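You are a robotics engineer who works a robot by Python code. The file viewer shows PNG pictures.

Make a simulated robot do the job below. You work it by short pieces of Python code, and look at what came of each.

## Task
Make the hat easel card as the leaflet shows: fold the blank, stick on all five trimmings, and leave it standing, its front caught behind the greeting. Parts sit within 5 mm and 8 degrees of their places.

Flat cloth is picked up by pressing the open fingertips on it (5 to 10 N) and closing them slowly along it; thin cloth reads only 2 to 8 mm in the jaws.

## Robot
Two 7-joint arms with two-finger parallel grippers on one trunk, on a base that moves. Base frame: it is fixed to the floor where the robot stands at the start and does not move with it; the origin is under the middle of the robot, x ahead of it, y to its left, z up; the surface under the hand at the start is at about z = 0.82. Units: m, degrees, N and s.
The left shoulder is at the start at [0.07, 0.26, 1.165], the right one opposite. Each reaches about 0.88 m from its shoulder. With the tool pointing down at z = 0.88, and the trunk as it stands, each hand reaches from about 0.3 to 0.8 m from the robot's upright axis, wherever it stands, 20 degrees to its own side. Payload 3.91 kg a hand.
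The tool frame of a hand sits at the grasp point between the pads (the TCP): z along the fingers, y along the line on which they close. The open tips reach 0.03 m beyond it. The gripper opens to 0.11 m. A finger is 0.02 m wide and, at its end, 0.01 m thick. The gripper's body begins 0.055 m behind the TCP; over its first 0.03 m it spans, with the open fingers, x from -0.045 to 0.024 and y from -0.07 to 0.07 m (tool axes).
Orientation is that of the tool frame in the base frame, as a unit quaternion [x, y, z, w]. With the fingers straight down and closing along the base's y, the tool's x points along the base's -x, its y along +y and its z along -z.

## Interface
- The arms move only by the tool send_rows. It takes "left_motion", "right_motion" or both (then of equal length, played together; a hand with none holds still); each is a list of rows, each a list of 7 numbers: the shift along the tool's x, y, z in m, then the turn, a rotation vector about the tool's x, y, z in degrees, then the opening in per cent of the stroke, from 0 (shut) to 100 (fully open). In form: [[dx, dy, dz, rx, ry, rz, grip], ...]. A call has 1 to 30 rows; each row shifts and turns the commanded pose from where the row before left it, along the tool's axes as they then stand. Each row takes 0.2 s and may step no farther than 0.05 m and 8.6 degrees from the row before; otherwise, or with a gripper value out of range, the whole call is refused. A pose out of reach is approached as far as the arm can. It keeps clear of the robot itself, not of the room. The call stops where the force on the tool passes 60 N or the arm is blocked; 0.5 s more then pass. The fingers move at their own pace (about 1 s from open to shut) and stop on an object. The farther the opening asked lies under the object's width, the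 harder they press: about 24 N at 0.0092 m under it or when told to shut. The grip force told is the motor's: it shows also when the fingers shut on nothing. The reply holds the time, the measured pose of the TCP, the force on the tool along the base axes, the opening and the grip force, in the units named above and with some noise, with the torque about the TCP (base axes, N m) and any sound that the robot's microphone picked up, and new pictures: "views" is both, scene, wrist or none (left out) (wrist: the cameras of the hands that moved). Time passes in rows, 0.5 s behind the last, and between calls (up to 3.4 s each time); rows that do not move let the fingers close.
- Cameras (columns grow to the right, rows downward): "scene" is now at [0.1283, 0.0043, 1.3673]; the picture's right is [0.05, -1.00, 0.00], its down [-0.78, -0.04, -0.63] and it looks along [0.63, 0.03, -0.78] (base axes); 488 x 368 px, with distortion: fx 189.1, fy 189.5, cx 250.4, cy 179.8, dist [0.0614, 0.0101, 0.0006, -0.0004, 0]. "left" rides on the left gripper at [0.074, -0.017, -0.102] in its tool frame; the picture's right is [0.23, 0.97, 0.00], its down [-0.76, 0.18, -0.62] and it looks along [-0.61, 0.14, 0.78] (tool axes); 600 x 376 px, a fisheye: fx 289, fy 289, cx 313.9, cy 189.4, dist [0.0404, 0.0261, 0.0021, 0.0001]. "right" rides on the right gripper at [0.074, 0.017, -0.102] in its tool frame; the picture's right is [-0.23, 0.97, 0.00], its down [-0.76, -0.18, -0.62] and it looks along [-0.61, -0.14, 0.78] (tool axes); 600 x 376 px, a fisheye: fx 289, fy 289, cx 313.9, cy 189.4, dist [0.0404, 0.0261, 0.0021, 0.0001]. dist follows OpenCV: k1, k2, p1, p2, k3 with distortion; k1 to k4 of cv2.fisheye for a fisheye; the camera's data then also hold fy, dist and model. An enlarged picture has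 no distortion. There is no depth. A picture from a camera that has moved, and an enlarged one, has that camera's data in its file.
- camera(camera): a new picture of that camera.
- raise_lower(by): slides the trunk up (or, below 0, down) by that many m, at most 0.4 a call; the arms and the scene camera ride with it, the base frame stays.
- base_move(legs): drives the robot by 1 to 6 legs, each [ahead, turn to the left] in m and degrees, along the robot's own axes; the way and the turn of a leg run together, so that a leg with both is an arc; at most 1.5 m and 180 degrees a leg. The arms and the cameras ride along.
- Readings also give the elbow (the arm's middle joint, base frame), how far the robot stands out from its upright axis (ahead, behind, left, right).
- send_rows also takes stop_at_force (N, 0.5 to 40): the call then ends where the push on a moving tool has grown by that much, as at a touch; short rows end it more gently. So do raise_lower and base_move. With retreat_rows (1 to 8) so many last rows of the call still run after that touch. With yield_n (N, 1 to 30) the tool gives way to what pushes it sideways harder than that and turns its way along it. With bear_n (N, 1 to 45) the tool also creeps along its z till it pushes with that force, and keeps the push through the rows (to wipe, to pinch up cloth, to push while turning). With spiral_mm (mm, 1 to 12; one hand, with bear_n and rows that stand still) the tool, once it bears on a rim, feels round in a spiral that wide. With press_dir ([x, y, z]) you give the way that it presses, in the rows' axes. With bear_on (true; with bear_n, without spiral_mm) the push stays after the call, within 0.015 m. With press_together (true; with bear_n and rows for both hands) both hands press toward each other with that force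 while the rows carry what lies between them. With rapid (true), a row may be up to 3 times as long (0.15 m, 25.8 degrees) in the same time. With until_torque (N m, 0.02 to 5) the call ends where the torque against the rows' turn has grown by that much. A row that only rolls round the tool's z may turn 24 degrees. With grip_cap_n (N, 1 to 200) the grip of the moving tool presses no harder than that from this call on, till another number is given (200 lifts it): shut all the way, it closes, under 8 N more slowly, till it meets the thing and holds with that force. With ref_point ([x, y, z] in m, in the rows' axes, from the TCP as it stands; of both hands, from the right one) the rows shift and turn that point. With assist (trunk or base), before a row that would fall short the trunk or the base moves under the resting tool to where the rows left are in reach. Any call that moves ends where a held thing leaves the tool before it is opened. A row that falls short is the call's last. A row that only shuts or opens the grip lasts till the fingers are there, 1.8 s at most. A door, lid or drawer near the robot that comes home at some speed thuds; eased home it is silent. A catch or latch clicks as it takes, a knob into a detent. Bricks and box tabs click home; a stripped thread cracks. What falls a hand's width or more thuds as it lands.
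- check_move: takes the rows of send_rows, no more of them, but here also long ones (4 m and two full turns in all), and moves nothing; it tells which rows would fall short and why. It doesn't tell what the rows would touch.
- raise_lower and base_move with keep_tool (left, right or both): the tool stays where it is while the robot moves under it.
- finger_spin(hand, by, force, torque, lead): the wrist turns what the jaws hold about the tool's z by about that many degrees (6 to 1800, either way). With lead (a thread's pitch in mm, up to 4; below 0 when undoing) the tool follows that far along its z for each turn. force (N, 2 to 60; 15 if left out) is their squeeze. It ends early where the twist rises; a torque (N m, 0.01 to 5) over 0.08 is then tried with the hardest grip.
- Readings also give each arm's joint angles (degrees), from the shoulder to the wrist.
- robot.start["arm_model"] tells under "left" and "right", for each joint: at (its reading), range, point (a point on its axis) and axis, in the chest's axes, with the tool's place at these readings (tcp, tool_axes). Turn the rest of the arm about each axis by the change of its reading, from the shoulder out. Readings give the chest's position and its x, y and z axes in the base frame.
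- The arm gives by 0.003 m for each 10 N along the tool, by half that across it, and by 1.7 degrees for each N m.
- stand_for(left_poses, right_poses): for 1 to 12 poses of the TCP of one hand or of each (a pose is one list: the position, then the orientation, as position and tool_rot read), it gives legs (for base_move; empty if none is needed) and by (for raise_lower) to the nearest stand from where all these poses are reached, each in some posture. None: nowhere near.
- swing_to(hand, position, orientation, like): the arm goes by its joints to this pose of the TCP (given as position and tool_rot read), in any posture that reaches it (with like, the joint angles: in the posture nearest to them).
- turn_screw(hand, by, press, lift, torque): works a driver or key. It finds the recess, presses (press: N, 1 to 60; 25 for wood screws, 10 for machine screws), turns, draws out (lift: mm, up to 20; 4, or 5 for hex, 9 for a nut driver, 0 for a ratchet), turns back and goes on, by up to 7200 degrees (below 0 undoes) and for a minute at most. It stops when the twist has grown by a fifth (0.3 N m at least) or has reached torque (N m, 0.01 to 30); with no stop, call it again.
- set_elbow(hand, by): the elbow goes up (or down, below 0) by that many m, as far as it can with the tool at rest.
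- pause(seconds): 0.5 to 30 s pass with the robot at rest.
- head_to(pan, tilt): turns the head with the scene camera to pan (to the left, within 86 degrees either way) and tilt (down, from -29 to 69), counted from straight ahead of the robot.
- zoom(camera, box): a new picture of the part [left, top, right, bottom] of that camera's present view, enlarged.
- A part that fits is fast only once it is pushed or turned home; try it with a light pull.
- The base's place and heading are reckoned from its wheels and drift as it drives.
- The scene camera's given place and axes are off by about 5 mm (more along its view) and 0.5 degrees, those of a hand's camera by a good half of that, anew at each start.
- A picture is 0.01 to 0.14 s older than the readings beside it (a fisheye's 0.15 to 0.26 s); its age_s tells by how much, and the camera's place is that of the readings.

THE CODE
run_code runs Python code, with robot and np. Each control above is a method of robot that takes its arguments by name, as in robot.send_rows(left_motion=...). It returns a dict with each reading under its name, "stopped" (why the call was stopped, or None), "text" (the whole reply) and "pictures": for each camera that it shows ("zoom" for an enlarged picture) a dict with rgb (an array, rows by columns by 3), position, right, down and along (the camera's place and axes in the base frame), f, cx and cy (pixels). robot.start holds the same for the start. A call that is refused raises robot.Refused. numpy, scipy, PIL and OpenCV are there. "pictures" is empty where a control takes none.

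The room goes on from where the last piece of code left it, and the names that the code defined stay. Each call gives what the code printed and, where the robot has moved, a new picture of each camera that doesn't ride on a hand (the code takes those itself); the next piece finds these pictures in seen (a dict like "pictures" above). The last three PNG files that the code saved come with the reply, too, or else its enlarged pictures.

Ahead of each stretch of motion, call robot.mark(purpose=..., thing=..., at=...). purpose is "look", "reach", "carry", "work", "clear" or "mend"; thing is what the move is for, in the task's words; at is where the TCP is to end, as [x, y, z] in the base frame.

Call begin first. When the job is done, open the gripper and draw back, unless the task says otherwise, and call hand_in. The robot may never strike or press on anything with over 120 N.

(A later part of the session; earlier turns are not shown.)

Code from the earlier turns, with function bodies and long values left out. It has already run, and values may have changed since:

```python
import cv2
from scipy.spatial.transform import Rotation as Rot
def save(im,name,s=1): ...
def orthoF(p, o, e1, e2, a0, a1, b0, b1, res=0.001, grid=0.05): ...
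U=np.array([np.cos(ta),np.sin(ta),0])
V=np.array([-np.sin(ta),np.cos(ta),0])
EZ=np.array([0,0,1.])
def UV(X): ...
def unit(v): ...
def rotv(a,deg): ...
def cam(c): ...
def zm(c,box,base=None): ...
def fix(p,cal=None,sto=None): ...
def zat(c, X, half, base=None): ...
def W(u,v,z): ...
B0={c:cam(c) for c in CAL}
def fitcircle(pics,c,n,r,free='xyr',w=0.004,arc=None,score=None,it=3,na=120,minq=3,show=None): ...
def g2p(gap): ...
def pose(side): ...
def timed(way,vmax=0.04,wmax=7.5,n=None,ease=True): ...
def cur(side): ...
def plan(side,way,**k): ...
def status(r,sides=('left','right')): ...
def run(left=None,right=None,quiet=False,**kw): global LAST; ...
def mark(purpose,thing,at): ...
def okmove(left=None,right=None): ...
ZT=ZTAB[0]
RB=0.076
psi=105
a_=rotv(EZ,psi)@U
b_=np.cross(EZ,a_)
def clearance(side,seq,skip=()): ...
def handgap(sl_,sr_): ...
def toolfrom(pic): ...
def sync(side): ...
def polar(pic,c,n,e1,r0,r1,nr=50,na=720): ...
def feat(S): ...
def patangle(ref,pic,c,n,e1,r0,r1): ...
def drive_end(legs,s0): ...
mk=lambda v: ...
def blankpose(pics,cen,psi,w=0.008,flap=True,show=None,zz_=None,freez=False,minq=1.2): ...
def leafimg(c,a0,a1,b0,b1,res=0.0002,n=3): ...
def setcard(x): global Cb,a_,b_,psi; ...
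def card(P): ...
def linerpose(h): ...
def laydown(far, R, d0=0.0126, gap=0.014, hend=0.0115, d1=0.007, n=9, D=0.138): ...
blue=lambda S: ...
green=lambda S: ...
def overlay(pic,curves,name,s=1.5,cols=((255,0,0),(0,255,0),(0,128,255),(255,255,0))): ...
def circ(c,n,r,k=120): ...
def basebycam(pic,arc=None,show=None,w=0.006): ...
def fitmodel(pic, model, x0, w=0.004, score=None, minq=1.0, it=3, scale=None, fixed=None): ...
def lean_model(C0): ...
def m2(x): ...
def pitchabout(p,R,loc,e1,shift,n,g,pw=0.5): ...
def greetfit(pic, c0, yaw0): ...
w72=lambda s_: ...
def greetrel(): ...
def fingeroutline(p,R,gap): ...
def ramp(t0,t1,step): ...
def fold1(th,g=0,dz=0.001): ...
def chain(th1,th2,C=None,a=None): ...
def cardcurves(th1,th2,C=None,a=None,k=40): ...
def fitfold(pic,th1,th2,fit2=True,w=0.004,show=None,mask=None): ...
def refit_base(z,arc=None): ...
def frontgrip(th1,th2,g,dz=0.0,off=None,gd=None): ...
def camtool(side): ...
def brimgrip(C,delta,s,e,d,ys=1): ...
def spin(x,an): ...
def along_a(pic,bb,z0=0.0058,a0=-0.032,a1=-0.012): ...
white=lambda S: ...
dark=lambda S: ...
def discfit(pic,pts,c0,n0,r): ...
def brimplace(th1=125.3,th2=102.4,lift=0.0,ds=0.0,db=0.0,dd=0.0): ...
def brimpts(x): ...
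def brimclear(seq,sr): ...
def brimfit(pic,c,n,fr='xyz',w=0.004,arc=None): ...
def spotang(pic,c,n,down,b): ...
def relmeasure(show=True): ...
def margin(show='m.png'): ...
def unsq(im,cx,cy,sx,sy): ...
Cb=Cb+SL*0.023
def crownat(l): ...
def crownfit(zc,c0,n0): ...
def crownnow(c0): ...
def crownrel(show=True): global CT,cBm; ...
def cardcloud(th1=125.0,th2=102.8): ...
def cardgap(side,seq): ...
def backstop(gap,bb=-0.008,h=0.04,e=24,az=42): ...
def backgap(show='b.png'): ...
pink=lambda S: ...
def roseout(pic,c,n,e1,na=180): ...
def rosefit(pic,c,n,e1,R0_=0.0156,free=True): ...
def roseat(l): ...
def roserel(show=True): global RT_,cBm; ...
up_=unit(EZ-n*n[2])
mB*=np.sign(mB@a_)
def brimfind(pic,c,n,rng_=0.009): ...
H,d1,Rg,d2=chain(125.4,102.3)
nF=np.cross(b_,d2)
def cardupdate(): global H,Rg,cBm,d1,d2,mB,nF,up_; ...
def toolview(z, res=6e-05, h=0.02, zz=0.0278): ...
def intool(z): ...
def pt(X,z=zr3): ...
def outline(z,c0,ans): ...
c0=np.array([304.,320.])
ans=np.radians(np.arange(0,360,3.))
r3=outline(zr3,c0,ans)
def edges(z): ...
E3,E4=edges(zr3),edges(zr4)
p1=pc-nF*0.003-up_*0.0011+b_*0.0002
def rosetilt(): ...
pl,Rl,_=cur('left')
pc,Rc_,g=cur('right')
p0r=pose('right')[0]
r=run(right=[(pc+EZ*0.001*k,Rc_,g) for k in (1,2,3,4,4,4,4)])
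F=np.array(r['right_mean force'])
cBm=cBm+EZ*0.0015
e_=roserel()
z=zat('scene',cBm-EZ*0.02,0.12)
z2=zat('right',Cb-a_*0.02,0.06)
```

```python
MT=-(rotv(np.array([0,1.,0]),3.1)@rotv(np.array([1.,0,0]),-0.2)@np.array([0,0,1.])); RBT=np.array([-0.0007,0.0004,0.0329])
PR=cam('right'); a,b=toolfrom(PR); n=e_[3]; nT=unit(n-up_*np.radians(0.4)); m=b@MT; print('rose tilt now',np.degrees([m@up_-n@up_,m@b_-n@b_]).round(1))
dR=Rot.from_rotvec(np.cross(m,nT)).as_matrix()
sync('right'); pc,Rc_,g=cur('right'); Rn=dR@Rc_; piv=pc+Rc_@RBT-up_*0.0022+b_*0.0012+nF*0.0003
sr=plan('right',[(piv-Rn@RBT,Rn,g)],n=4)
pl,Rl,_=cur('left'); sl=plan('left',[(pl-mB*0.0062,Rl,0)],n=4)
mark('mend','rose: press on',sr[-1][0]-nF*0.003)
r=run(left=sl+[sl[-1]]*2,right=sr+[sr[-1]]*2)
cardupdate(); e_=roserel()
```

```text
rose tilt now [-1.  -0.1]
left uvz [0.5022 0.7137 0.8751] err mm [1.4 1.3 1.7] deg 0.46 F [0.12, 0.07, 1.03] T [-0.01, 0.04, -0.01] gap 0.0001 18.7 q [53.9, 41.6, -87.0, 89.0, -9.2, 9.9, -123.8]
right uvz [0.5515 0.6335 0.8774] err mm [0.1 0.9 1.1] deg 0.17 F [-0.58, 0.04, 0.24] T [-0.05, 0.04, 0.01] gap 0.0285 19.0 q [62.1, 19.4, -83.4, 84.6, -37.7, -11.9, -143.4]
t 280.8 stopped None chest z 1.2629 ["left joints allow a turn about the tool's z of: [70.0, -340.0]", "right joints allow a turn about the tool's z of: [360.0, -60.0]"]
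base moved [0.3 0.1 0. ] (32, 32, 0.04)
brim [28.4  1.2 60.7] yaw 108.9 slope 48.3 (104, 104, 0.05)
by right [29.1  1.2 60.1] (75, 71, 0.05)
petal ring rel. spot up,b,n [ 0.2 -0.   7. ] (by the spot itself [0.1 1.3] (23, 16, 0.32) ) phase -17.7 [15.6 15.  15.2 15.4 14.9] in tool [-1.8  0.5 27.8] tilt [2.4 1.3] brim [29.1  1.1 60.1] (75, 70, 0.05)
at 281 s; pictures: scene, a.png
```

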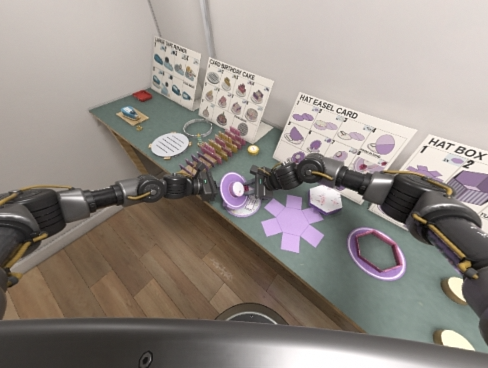

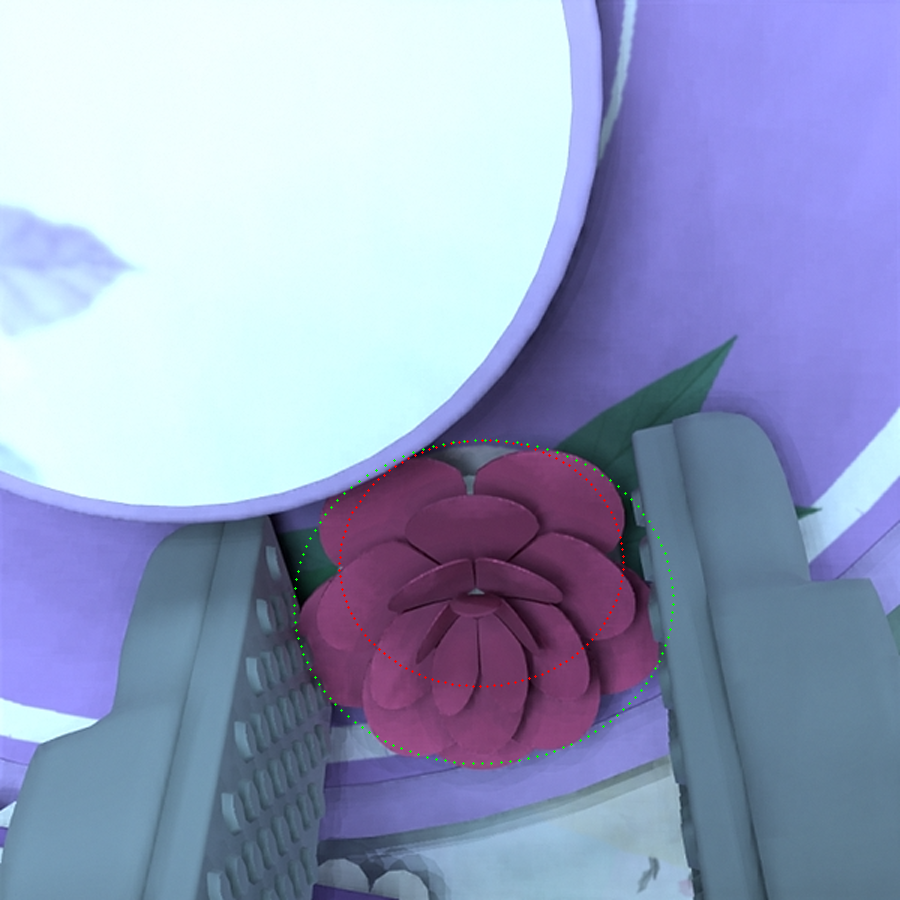

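```python
pc,Rc_,g=cur('right'); p1=pc-nF*0.0025-up_*0.0008+b_*0.0003
mark('mend','rose: press on',pc-nF*0.004)
r=run(right=[((pc+p1)/2,Rc_,g)]+[(p1,Rc_,g)]*14,bear_n=4); status(r,['left'])
F=np.array(r['right_mean force']); print('F n',F@nF,'up',F@up_,'b',F@b_,'now',np.array(r['right_force'])@nF, r['right_force'], r['left_force'])
cardupdate(); e_=roserel(); z9=rosetilt()
z=zat('scene',cBm-EZ*0.02,0.12); save(z['rgb'],'s.png',1.3)
```

```text
right uvz [0.5496 0.6355 0.8759] err mm [-0.8  1.9  1.9] deg 0.31 F [-0.06, -2.19, 3.55] T [0.0, 0.03, 0.06] gap 0.0285 19.0 q [61.9, 19.0, -83.6, 84.0, -37.2, -11.8, -143.7]
t 284.0 stopped None chest z 1.2624 ["right joints allow a turn about the tool's z of: [350.0, -60.0]"]
left uvz [0.5017 0.7138 0.8754] err mm [0.9 1.5 2. ] deg 0.28 F [-0.26, 1.4, 1.32] T [0.04, -0.01, 0.05] gap 0.0001 18.5 q [53.9, 41.6, -87.0, 89.0, -9.3, 9.9, -123.8]
t 284.0 stopped None chest z 1.2624 ["right joints allow a turn about the tool's z of: [350.0, -60.0]"]
F n 3.9882040813086084 up 1.200993971635101 b 0.23246867730837423 now 3.7936594936699577 [-0.8, -2.3, 3.2] [-0.9, 0.9, 1.6]
base moved [0.5 0.1 0. ] (32, 32, 0.07)
brim [28.5  1.1 60.7] yaw 109.3 slope 48.8 (106, 103, 0.06)
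by right [29.4  1.5 60.6] (74, 72, 0.04)
petal ring rel. spot up,b,n [ 0.1 -0.1  4.8] (by the spot itself [-1.2  3.2] (20, 15, 0.13) ) phase -15.2 [15.8 13.7 15.6 14.6 14.3] in tool [-2.4  0.7 27.8] tilt [2.7 1.4] brim [29.4  1.5 60.6] (75, 73, 0.04)
rose in hand, px against the grasp {'bottom': 0.1, 'ring2 top': (np.float64(-0.6), np.float64(10.4)), 'centre': (np.float64(-0.8), np.float64(9.0)), 'inner': (np.float64(-0.1), np.float64(7.4))} 302.1 544.6
at 284 s; pictures: scene, a.png, s.png
```

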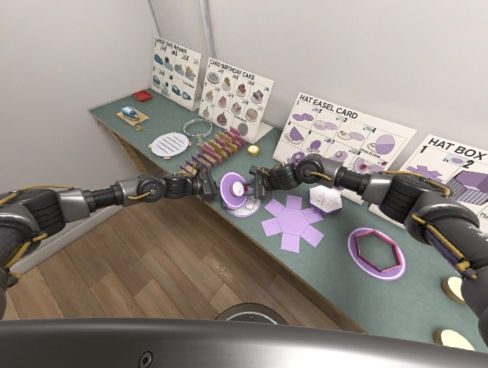

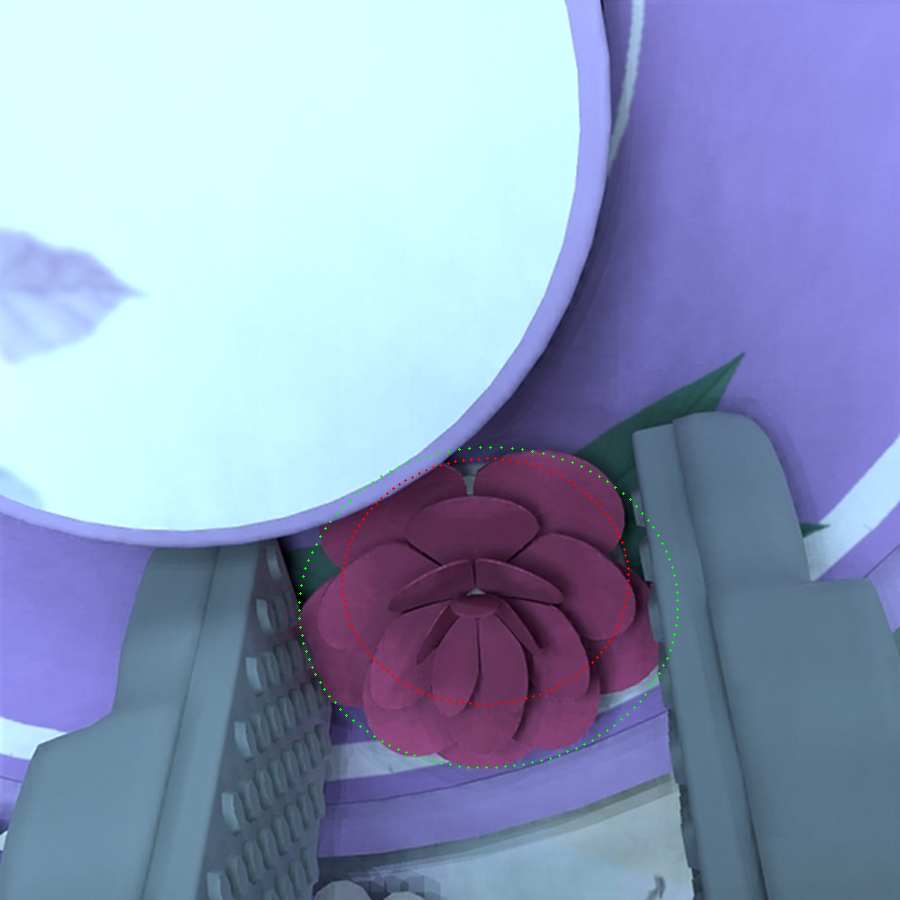

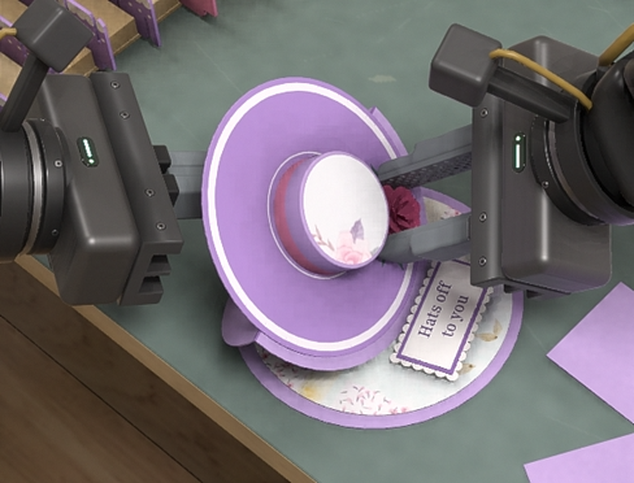

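```python
sync('right'); pc,Rc_,g=cur('right'); go=g2p(0.0345)
mark('clear','rose',pc+nF*0.001)
r=run(right=[(pc,Rc_,go)]*3+[(pc+nF*0.001,Rc_,go)]*3); status(r,['left'])
e_=roserel(); 
z=zat('scene',cBm-EZ*0.02,0.12); save(z['rgb'],'s.png',1.3)
```

```text
right uvz [0.5507 0.6356 0.8752] err mm [ 1.   0.6 -1.4] deg 0.0 F [-0.11, -0.36, 0.3] T [0.02, 0.01, -0.02] gap 0.0342 0.1 q [61.8, 19.0, -83.6, 83.9, -37.1, -11.7, -143.9]
t 286.0 stopped None chest z 1.2624 ["right joints allow a turn about the tool's z of: [350.0, -60.0]"]
left uvz [0.5021 0.7137 0.8752] err mm [1.3 1.3 1.8] deg 0.45 F [0.12, 0.2, 1.47] T [-0.04, -0.02, 0.01] gap 0.0001 19.7 q [53.9, 41.6, -87.0, 89.0, -9.2, 9.9, -123.8]
t 286.0 stopped None chest z 1.2624 ["right joints allow a turn about the tool's z of: [350.0, -60.0]"]
petal ring rel. spot up,b,n [-1.1 -0.3  3.3] (by the spot itself [-1.2  0.9] (11, 4, 0.77) ) phase -15.3 [16.2 14.1 16.5 14.8 15.2] in tool [-3.2  0.7 27.8] tilt [2.1 1.3] brim [29.4 -1.  60.2] (78, 74, 0.05)
at 286 s; pictures: scene, a.png, s.png
```

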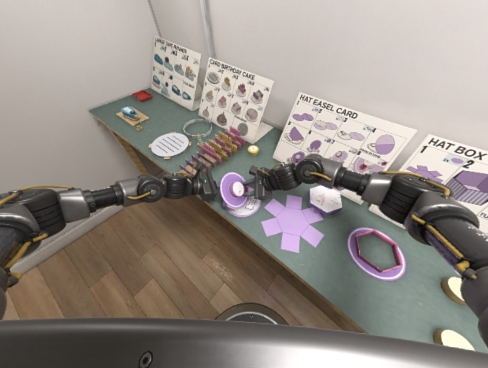

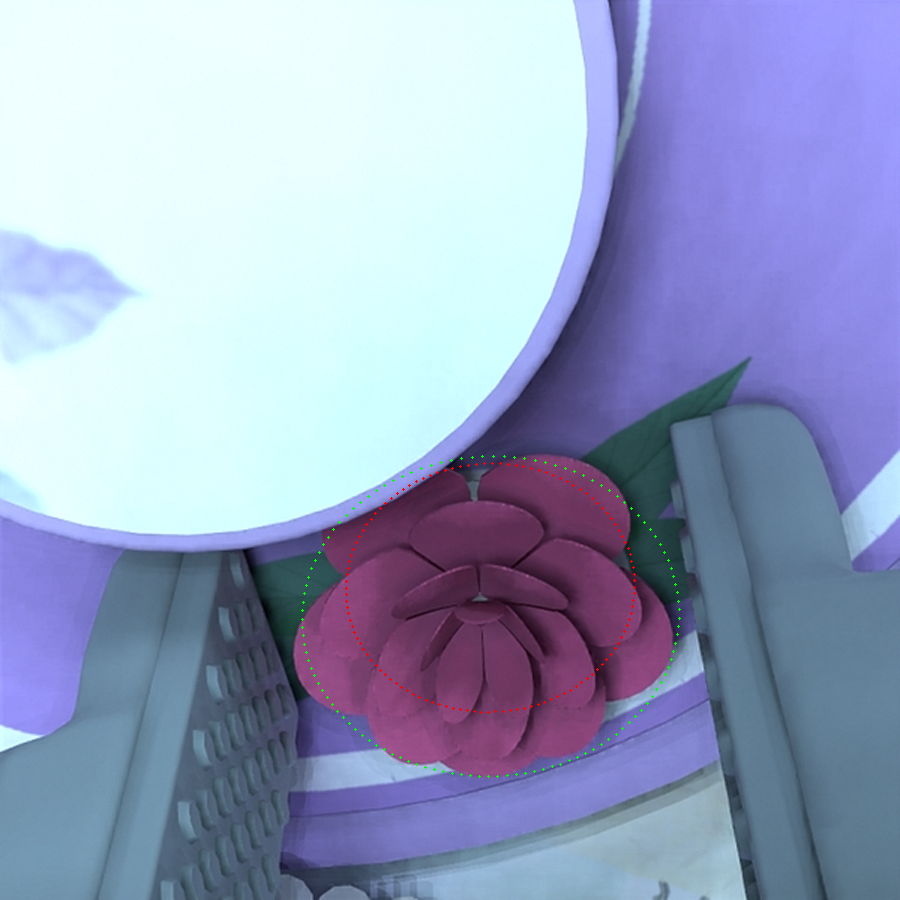

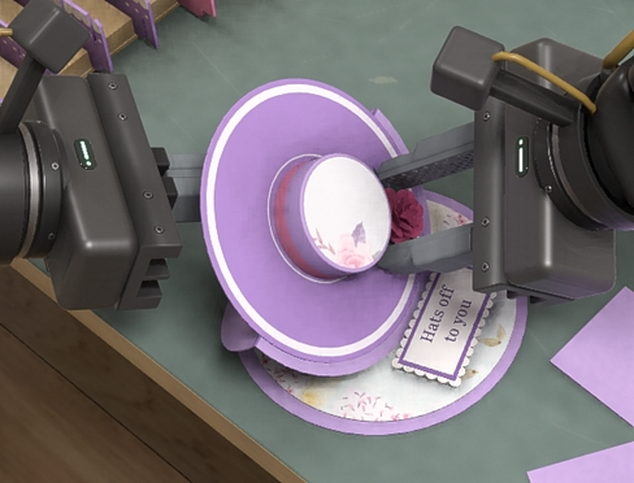

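```python
def rosevsleaf():
    global cBm
    PR=cam('right'); zb_=zat('right',cBm+d2*0.015-b_*0.01,0.085,PR)
    c,n,q=brimfit(zb_,cBm,nF,'xyz',w=0.005); c,n,q=brimfit(zb_,c,n,'xyzab',w=0.002); cBm=c
    u_=unit(up_-n*(up_@n)); bb=np.cross(n,u_)*np.sign(np.cross(n,u_)@b_)
    sp=c+0.0505*(-u_*np.cos(np.radians(39.1))-bb*np.sin(np.radians(39.1))); zr=zat('right',sp+n*0.005,0.035,PR); f=fix(zr)
    im=orthoF(f,sp+n*0.011,u_,bb,-0.03,0.03,-0.03,0.03,res=0.0001,grid=0); im0=orthoF(f,sp,u_,bb,-0.03,0.03,-0.03,0.03,res=0.0001,grid=0)
    a,b=toolfrom(PR); print('spot in tool',((sp-a)@b*1000).round(1),'brim',card(c),q)
    return im,im0,zr
A0=rosevsleaf()
sync('right'); pc,Rc_,g=cur('right'); pl,Rl,_=cur('left')
sl=[(pl+mB*0.001*k,Rl,0) for k in (2,5,7,7,7,7,7,7,7,7)]
sr=[(pc+nF*0.001*k-b_*0.001*j,Rc_,g) for k,j in ((0.7,0),(1.3,0),(1.5,0),(1.5,1),(1.5,2),(1.5,3),(1.5,4),(1.5,4.6),(1.5,4.6),(1.5,4.6))]
mark('work','rose: try the bond',sr[-1][0])
r=run(left=sl,right=sr)
cardupdate(); A1=rosevsleaf()
save(np.vstack([np.hstack([A0[0],A1[0]]),np.hstack([A0[1],A1[1]])]),'a.png',1); save(np.hstack([A0[2]['rgb'],A1[2]['rgb']]),'b.png',1.3)
```

```text
spot in tool [-2.   1.  31.1] brim [29.4 -1.  60.1] (75, 71, 0.04)
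left uvz [0.4995 0.719  0.8781] err mm [0.6 1.5 0.7] deg 0.22 F [-0.34, -0.24, -0.01] T [0.0, 0.04, 0.0] gap 0.0001 18.9 q [54.3, 42.2, -86.8, 89.3, -9.6, 10.2, -123.6]
right uvz [0.5559 0.6357 0.8741] err mm [ 0.3 -0.5 -2.1] deg 0.0 F [0.04, -0.11, 0.34] T [-0.04, 0.05, 0.03] gap 0.0342 0.1 q [62.1, 19.1, -83.6, 83.2, -37.2, -11.0, -144.2]
t 288.1 stopped None chest z 1.2624 ["left joints allow a turn about the tool's z of: [70.0, -330.0]", "right joints allow a turn about the tool's z of: [360.0, -60.0]"]
base moved [-0.1 -1.4  0. ] (32, 32, 0.07)
brim [28.5  1.1 60.8] yaw 109.5 slope 48.3 (105, 103, 0.05)
by right [28.9 -0.3 61.5] (74, 71, 0.05)
spot in tool [ 0.9 -1.8 31.8] brim [29.  -0.3 61.5] (76, 73, 0.05)
at 288 s; pictures: scene, a.png, b.png
```

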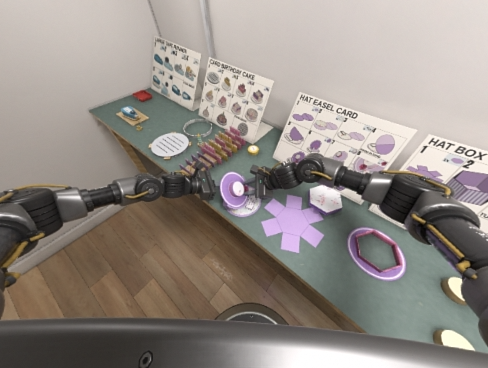

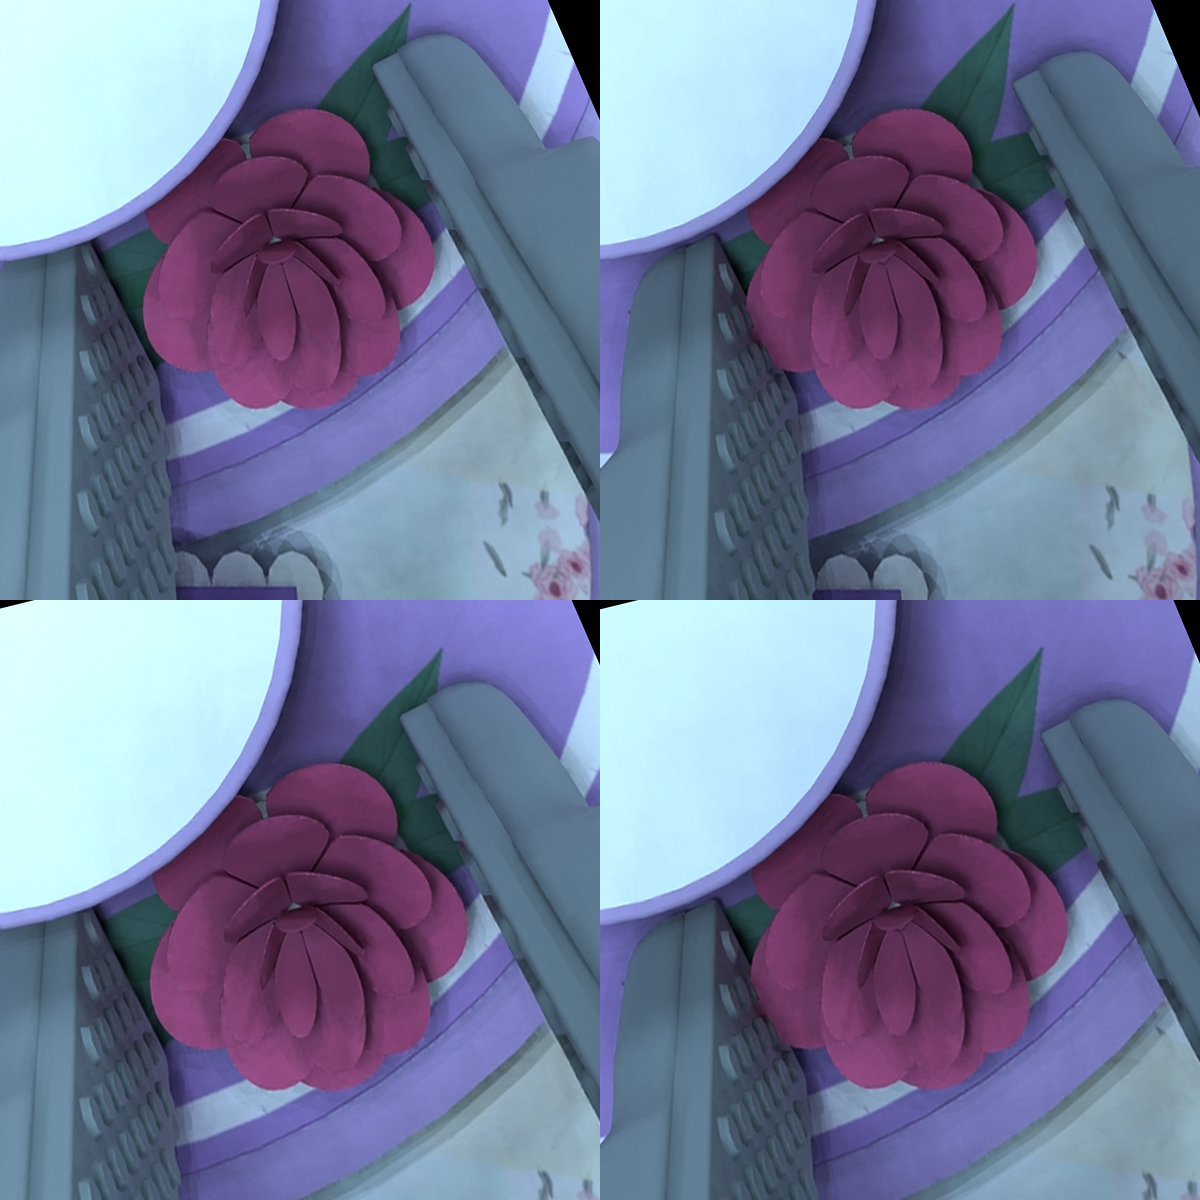

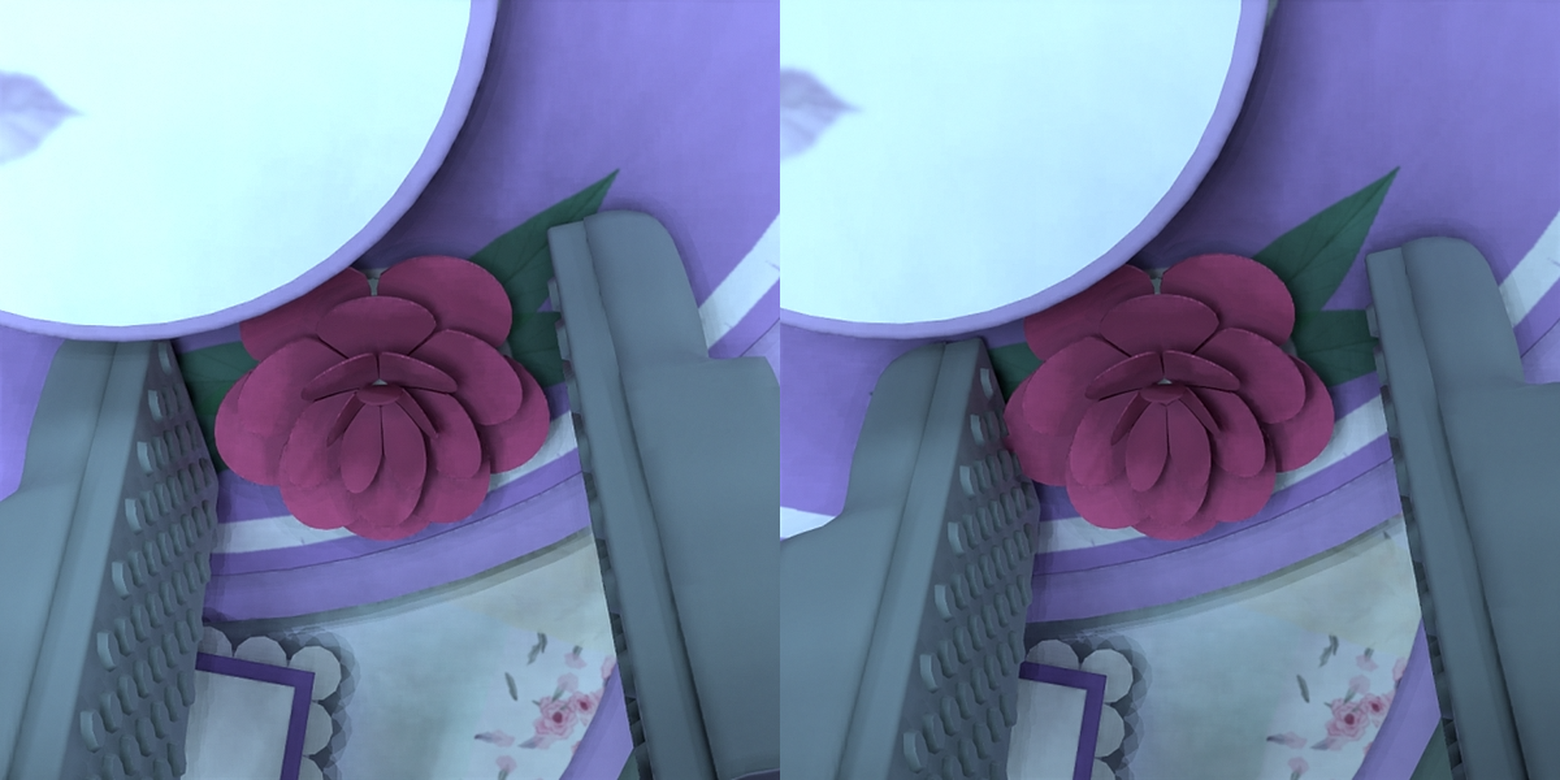

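```python
sync('right'); pc,Rc_,g=cur('right'); pl,Rl,_=cur('left'); g1=g2p(0.042)
sr=[(pc+b_*0.0015+nF*0.001,Rc_,g1),(pc+b_*0.002+nF*0.003,Rc_,g1),(pc+b_*0.002+nF*0.008,Rc_,g1)]
sr+=timed([sr[-1],(pc+b_*0.002+nF*0.045,Rc_,g1),(pc+b_*0.025+nF*0.13+EZ*0.01,Rc_,100)],vmax=0.025)
zl=Rl[:,2]
sl=timed([(pl,Rl,0),(pl-zl*0.02+mB*0.004,Rl,0),(pl-zl*0.065+mB*0.006+EZ*0.012,Rl,0),(pl-zl*0.125+EZ*0.055+b_*0.01,Rl,100)],n=len(sr))
print(len(sr),okmove(left=sl,right=sr))
print('left',clearance('left',sl,['card']),cardgap('left',sl))
print('right',clearance('right',sr,['card']),cardgap('right',sr))
print(handgap(sl,sr),UV(sl[-1][0]),UV(sr[-1][0]))
```

```text
10 (True, 'every row is in reach')
left {'table': (26, 0), 'rack': (22, 1)} {'brim': [15, 19, 21, 22, 21, 30, 46, 63, 76, 83], 'front': [22, 37, 52, 67, 77, 84, 92, 102, 112, 117], 'back': [12, 28, 44, 61, 73, 82, 90, 101, 110, 116], 'base': [40, 49, 61, 75, 90, 106, 122, 140, 153, 160]}
right {'table': (18, 0)} {'brim': [4, 6, 11, 23, 47, 71, 94, 117, 132, 140], 'front': [4, 6, 11, 23, 47, 71, 94, 117, 132, 140], 'back': [16, 17, 20, 30, 52, 74, 97, 120, 135, 143], 'base': [16, 18, 21, 29, 45, 58, 73, 91, 106, 114]}
50 [0.391  0.7713 0.9833] [0.5647 0.5359 0.9706]
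at 288 s; pictures: scene
```

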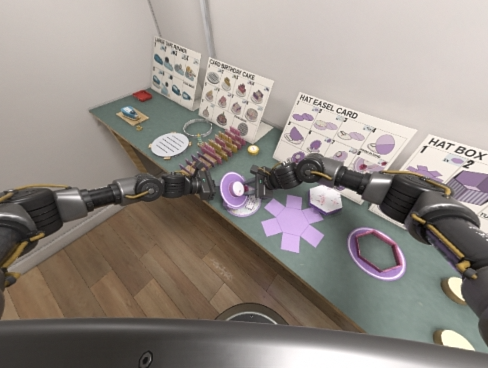

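```python
mark('clear','rose and the finished card',sr[-1][0])
r=run(left=sl+[sl[-1]]*2,right=sr+[sr[-1]]*2)
cardupdate()
PR=cam('right'); PL=cam('left')
save(zat('scene',cBm-EZ*0.025-a_*0.01,0.12)['rgb'],'s.png',1.4)
save(zat('right',cBm-EZ*0.025-a_*0.02,0.11,PR)['rgb'],'r.png',1.5)
save(zat('left',cBm-EZ*0.025-a_*0.01,0.11,PL)['rgb'],'l.png',1.5)
```

```text
left uvz [0.3922 0.7734 0.9843] err mm [1.7 1.7 1. ] deg 0.11 F [-0.46, -0.19, 0.13] T [0.01, 0.02, 0.02] gap 0.1096 0.0 q [59.5, 64.5, -82.8, 109.2, -15.8, 13.4, -117.9]
right uvz [0.5637 0.5369 0.9716] err mm [-0.8  1.3  1. ] deg 0.47 F [-0.14, 0.02, -0.09] T [-0.02, 0.01, 0.0] gap 0.1099 0.1 q [68.1, 35.5, -78.8, 109.9, -46.9, -13.8, -129.7]
t 290.7 stopped None chest z 1.2616 ["left joints allow a turn about the tool's z of: [50.0, -290.0]", "right joints allow a turn about the tool's z of: [310.0, -40.0]"]
base moved [-0.  -0.2  0. ] (32, 32, 0.04)
brim [28.6  1.6 61.1] yaw 109.5 slope 48.3 (113, 112, 0.05)
by right [31.1  0.8 60.9] (88, 84, 0.05)
at 291 s; pictures: scene, s.png, r.png, l.png
```

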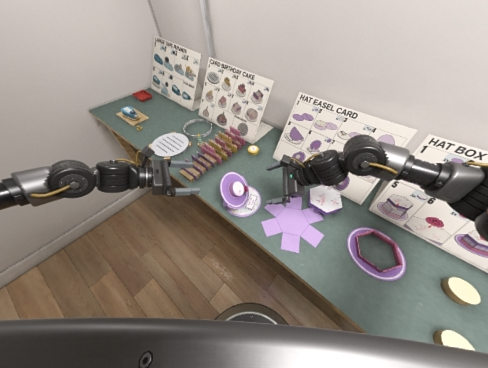

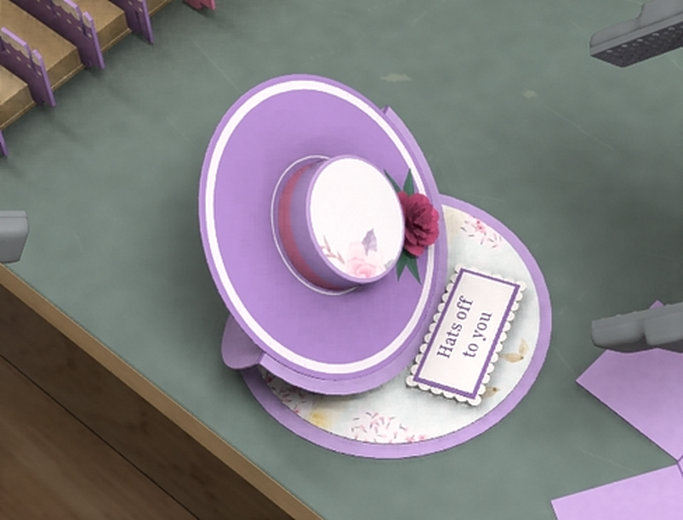

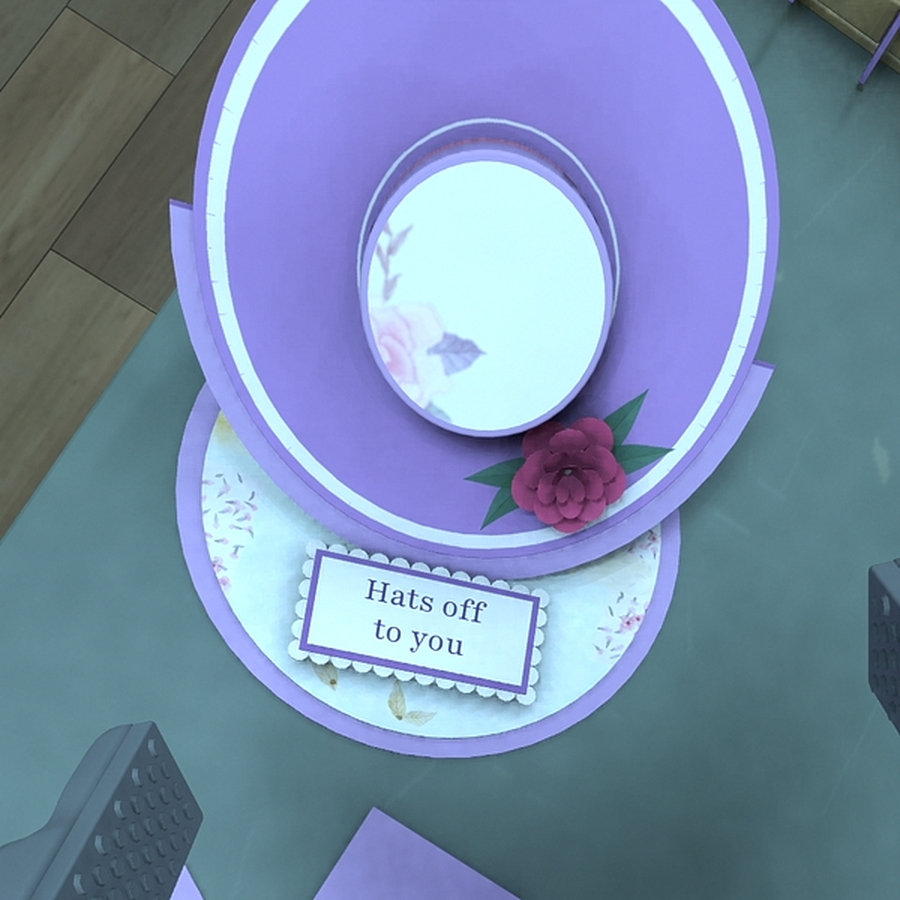

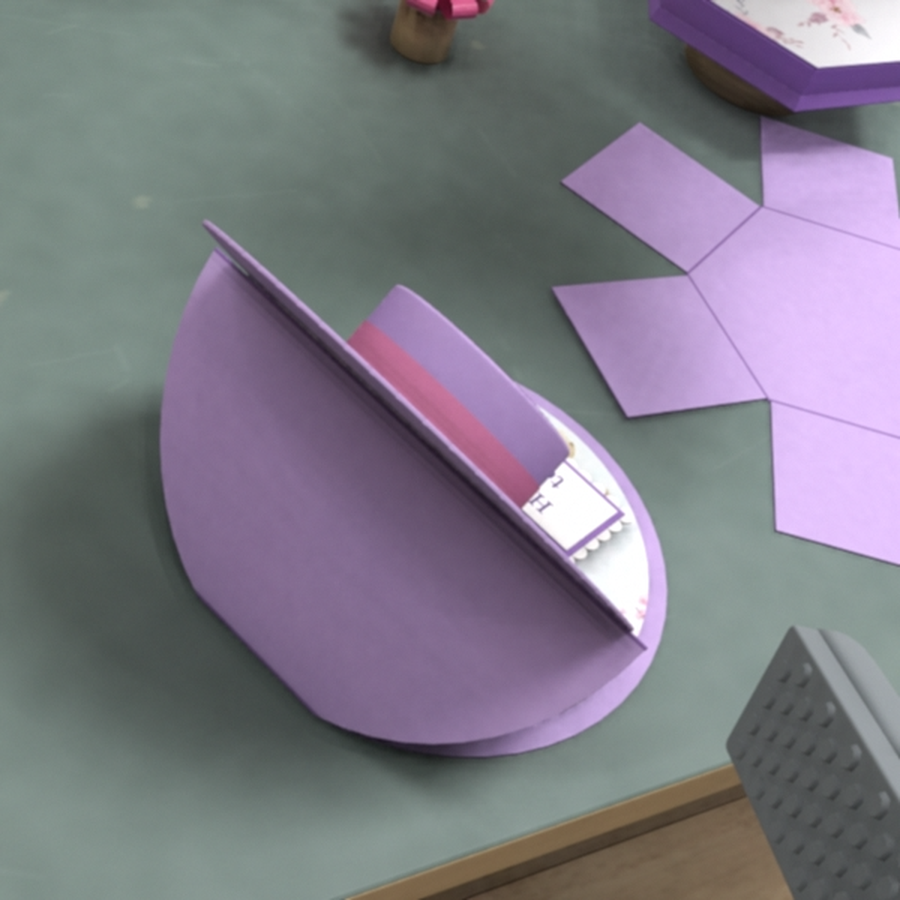

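```python
zt0=zat('right',Cb-a_*0.02+EZ*0.003,0.03)
r=robot.pause(seconds=5); LAST=r; print([l for l in r['text'].split('\n') if 'sound' in l.lower() or 'thud' in l.lower()])
PR=cam('right'); zt1=zat('right',Cb-a_*0.02+EZ*0.003,0.03,PR)
zb=zat('right',Cb,0.095,PR)
cB,_,_,qb=fitcircle([zb],Cb,EZ,RB,'xyz',w=0.005,score=blue,minq=1.2,arc=lambda N,i:(N@a_<0.3)); cB,_,_,qb=fitcircle([zb],cB,EZ,RB,'xyz',w=0.002,score=blue,minq=1.2,arc=lambda N,i:(N@a_<0.3)); print('base',card(cB),qb)
zg=zat('right',cB-a_*0.038,0.05,PR); xg,Rgg,q=greetfit(zg,cB-a_*0.0383+b_*0.0005+EZ*0.005,psi); print('greeting',card(xg[:3])-card(cB),'yaw',round(xg[3]-psi,1),q)
zbm=zat('right',cBm,0.09,PR); c,n,q=brimfit(zbm,cBm,nF,'xyz',w=0.005); c,n,q=brimfit(zbm,c,n,'xyzab',w=0.002); print('brim',card(c)-card(cB),'slope',np.degrees(np.arccos(n[2])).round(1),q)
u_=unit(EZ-n*n[2]); bb=np.cross(n,u_)*np.sign(np.cross(n,u_)@b_)
sp=c+0.0505*(-u_*np.cos(np.radians(39.1))-bb*np.sin(np.radians(39.1))); zr=zat('right',sp+n*0.006,0.035,PR)
cr,ph,pk=rosefit(zr,sp+n*0.0061,n,u_,free=False); print('rose',np.round([(cr-sp)@u_*1e3,(cr-sp)@bb*1e3],1),'phase',round(ph,1),(pk*1000).round(1))
save(np.hstack([zt0['rgb'],zt1['rgb']]),'a.png',1.3); save(zat('scene',Cb-a_*0.02+EZ*0.003,0.045)['rgb'],'b.png',2.5)
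save(orthoF(fix(zbm),c,u_,bb,-0.09,0.08,-0.085,0.085,res=0.0002,grid=0),'c.png',1)
```

```text
[]
base [2.3 0.7 0.3] (71, 71, 0.04)
greeting [-38.8   0.3   6.6] yaw -0.0 (56, 55)
brim [28.5  0.4 61. ] slope 47.8 (96, 92, 0.05)
rose [1.1 1.4] phase -18.7 [15.9 15.6 15.9 15.7 15.7]
at 296 s; pictures: scene, a.png, b.png, c.png
```

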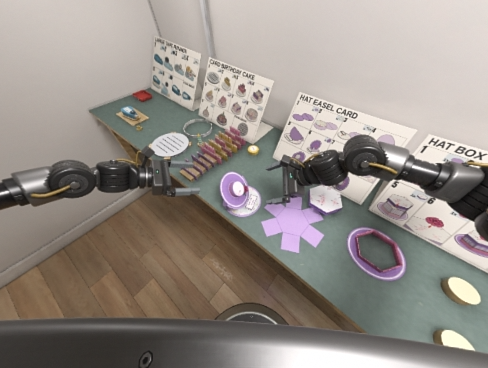

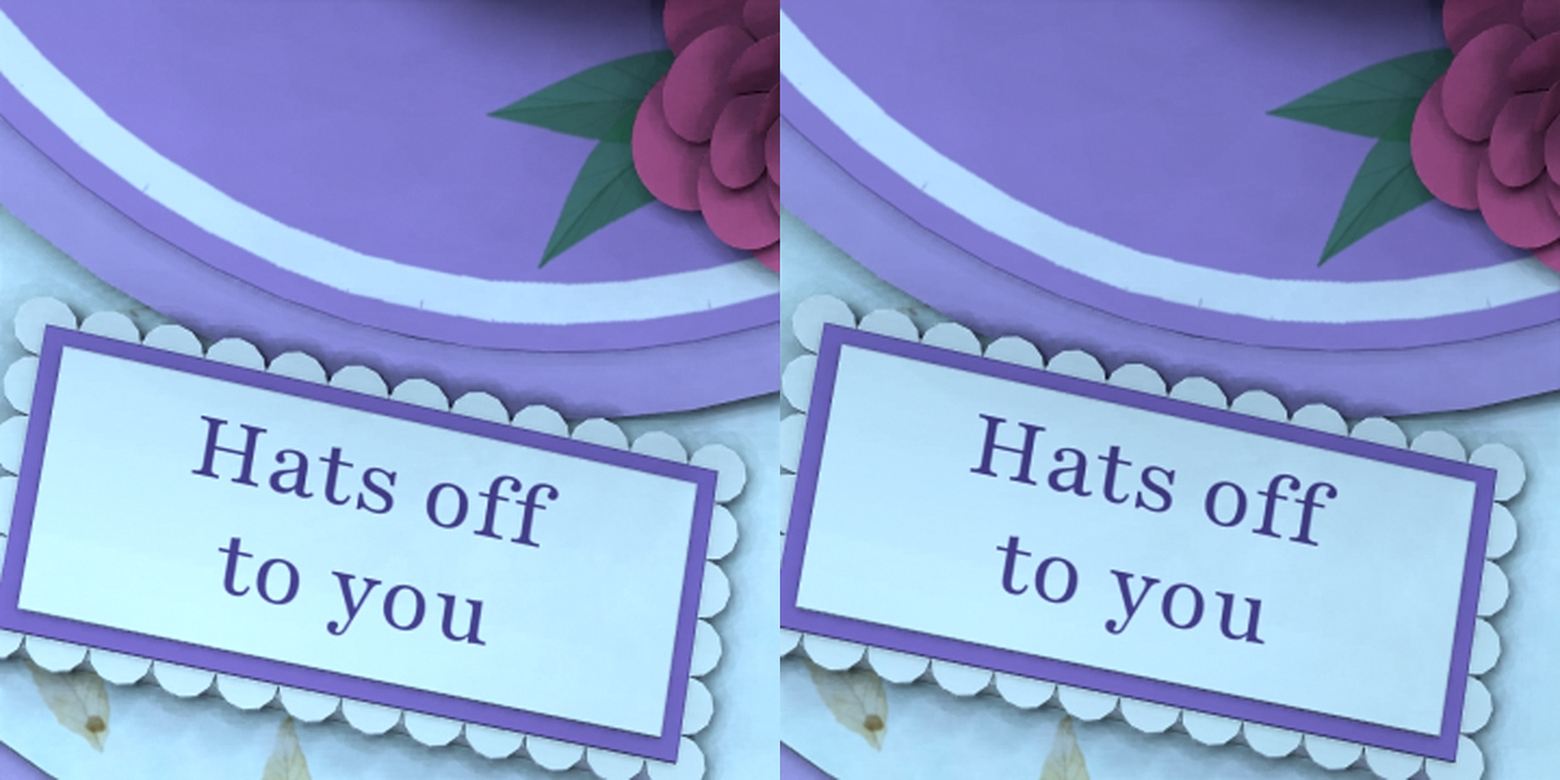

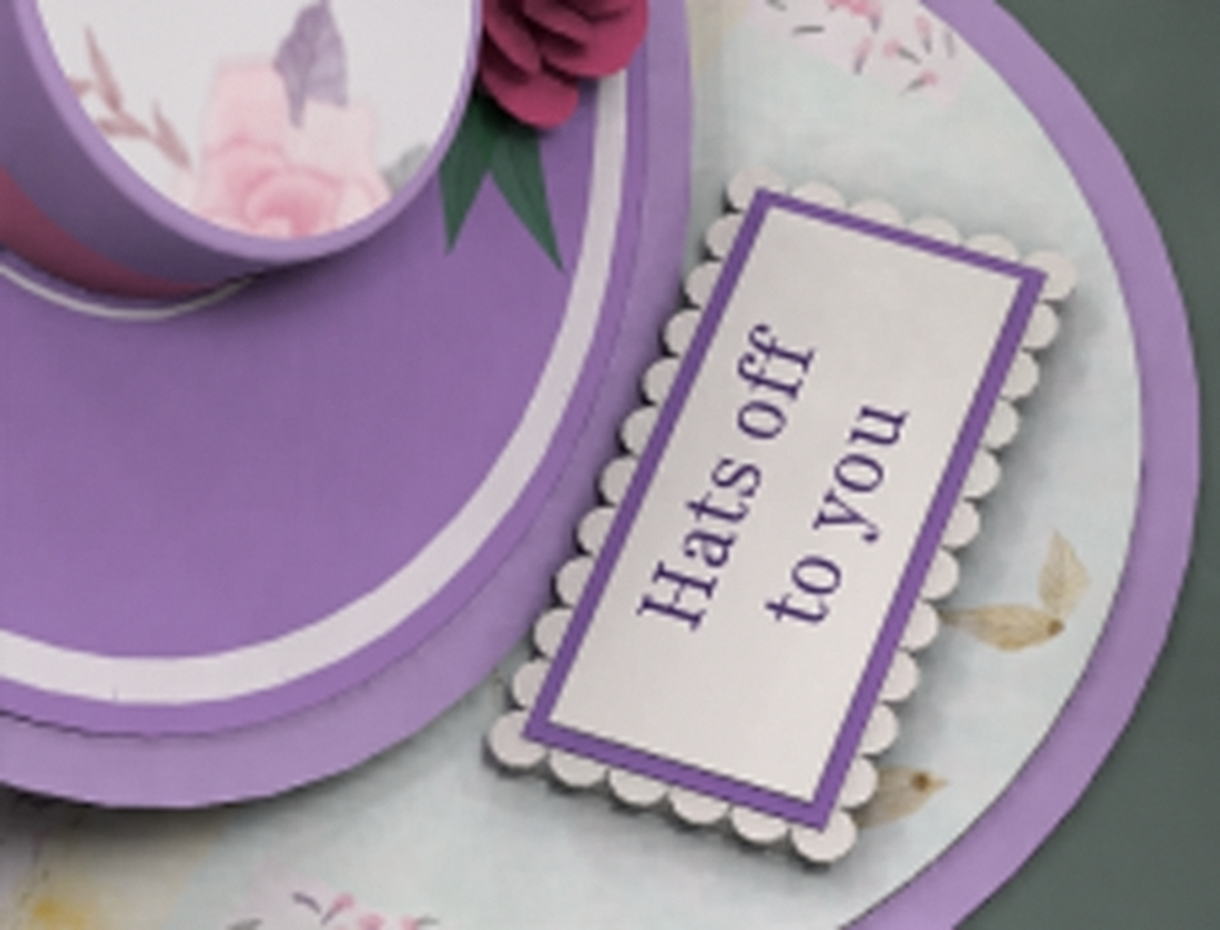

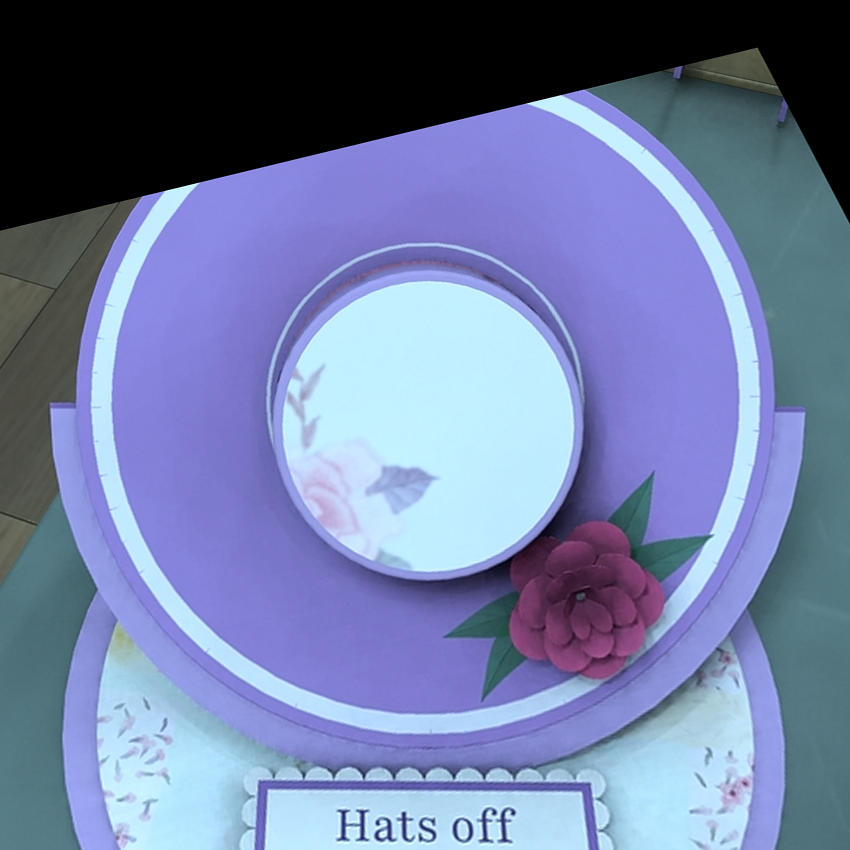

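```python
ps=cam('scene'); zs=zm('scene',[80,40,488,368],ps)
p0=B0['scene']
c=W(0.65,0.55,ZT)
i0=orthoF(fix(p0),c,U,V,-0.28,0.25,-0.85,0.85,res=0.0011,grid=0); i1=orthoF(fix(zs),c,U,V,-0.28,0.25,-0.85,0.85,res=0.0011,grid=0)
save(np.vstack([i0,i1]),'a.png',1)
zc=zat('right',cBm+nF*0.02,0.045); cc,nn,q=crownfit(zc,cBm+nF*0.0211,nF); cb,nb,_=brimfit(zat('right',cBm,0.09),cBm,nF,'xyzab',w=0.002); d=cc-cb; print('crown rel. brim',np.round([d@up_*1e3,d@b_*1e3,d@nb*1e3],1),np.degrees(np.arccos(min(1,nn@nb))).round(1),q)
```

```text
crown rel. brim [-1.   0.6 21.7] 0.9 (120, 120, 0.01)
at 296 s; pictures: a.png
```

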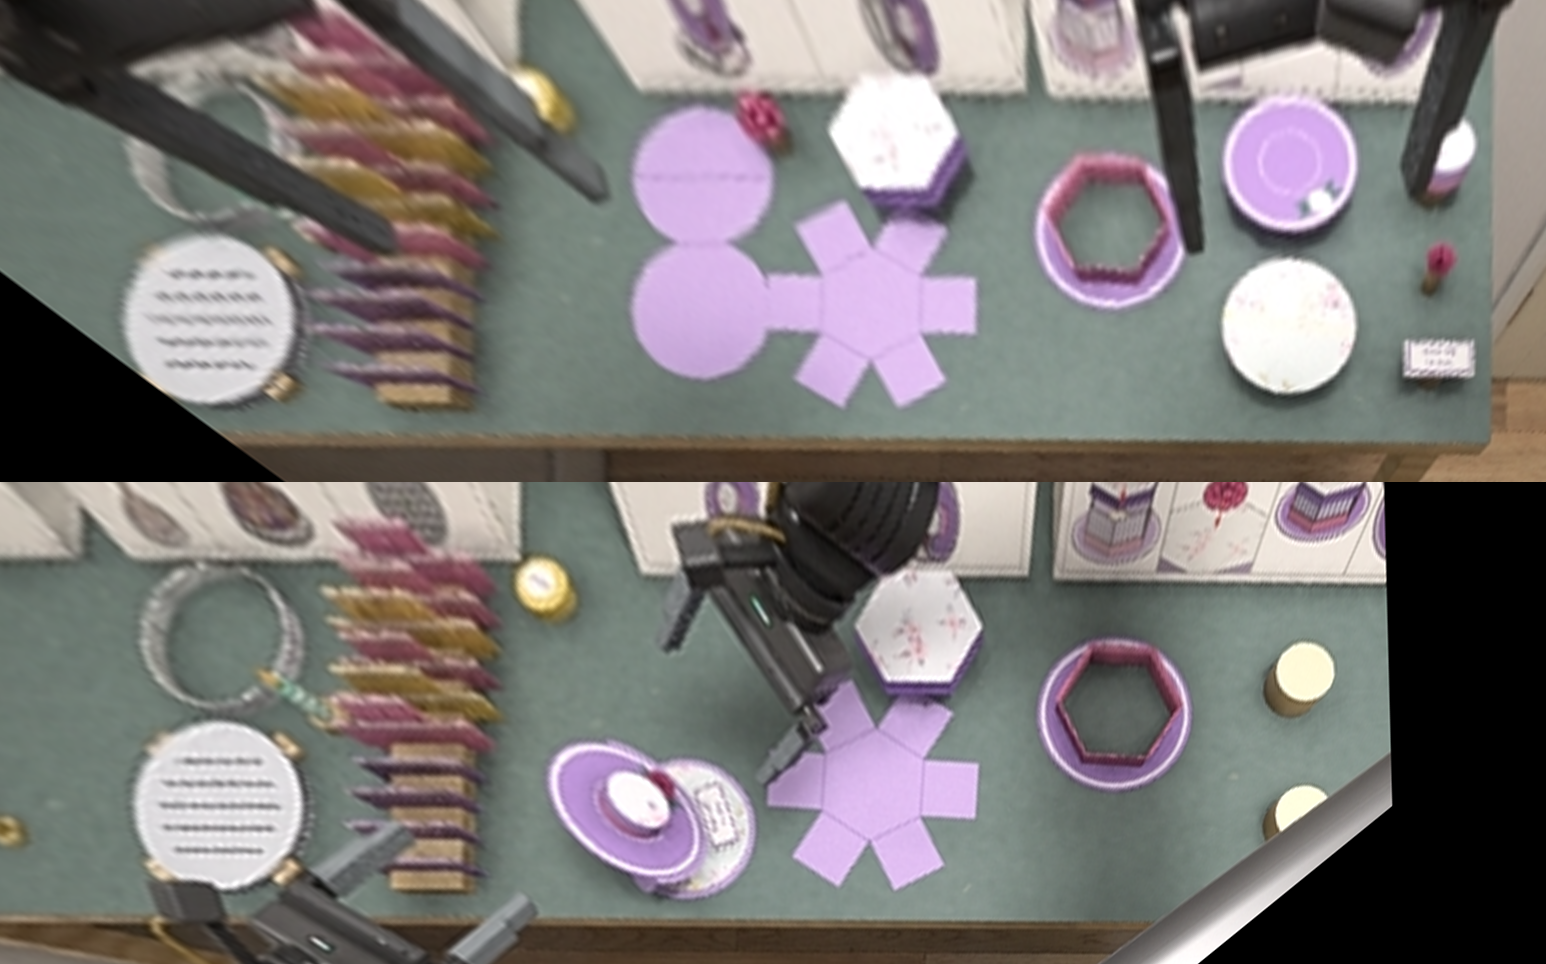

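Request:
hand_in()

```text
Handed in.
```

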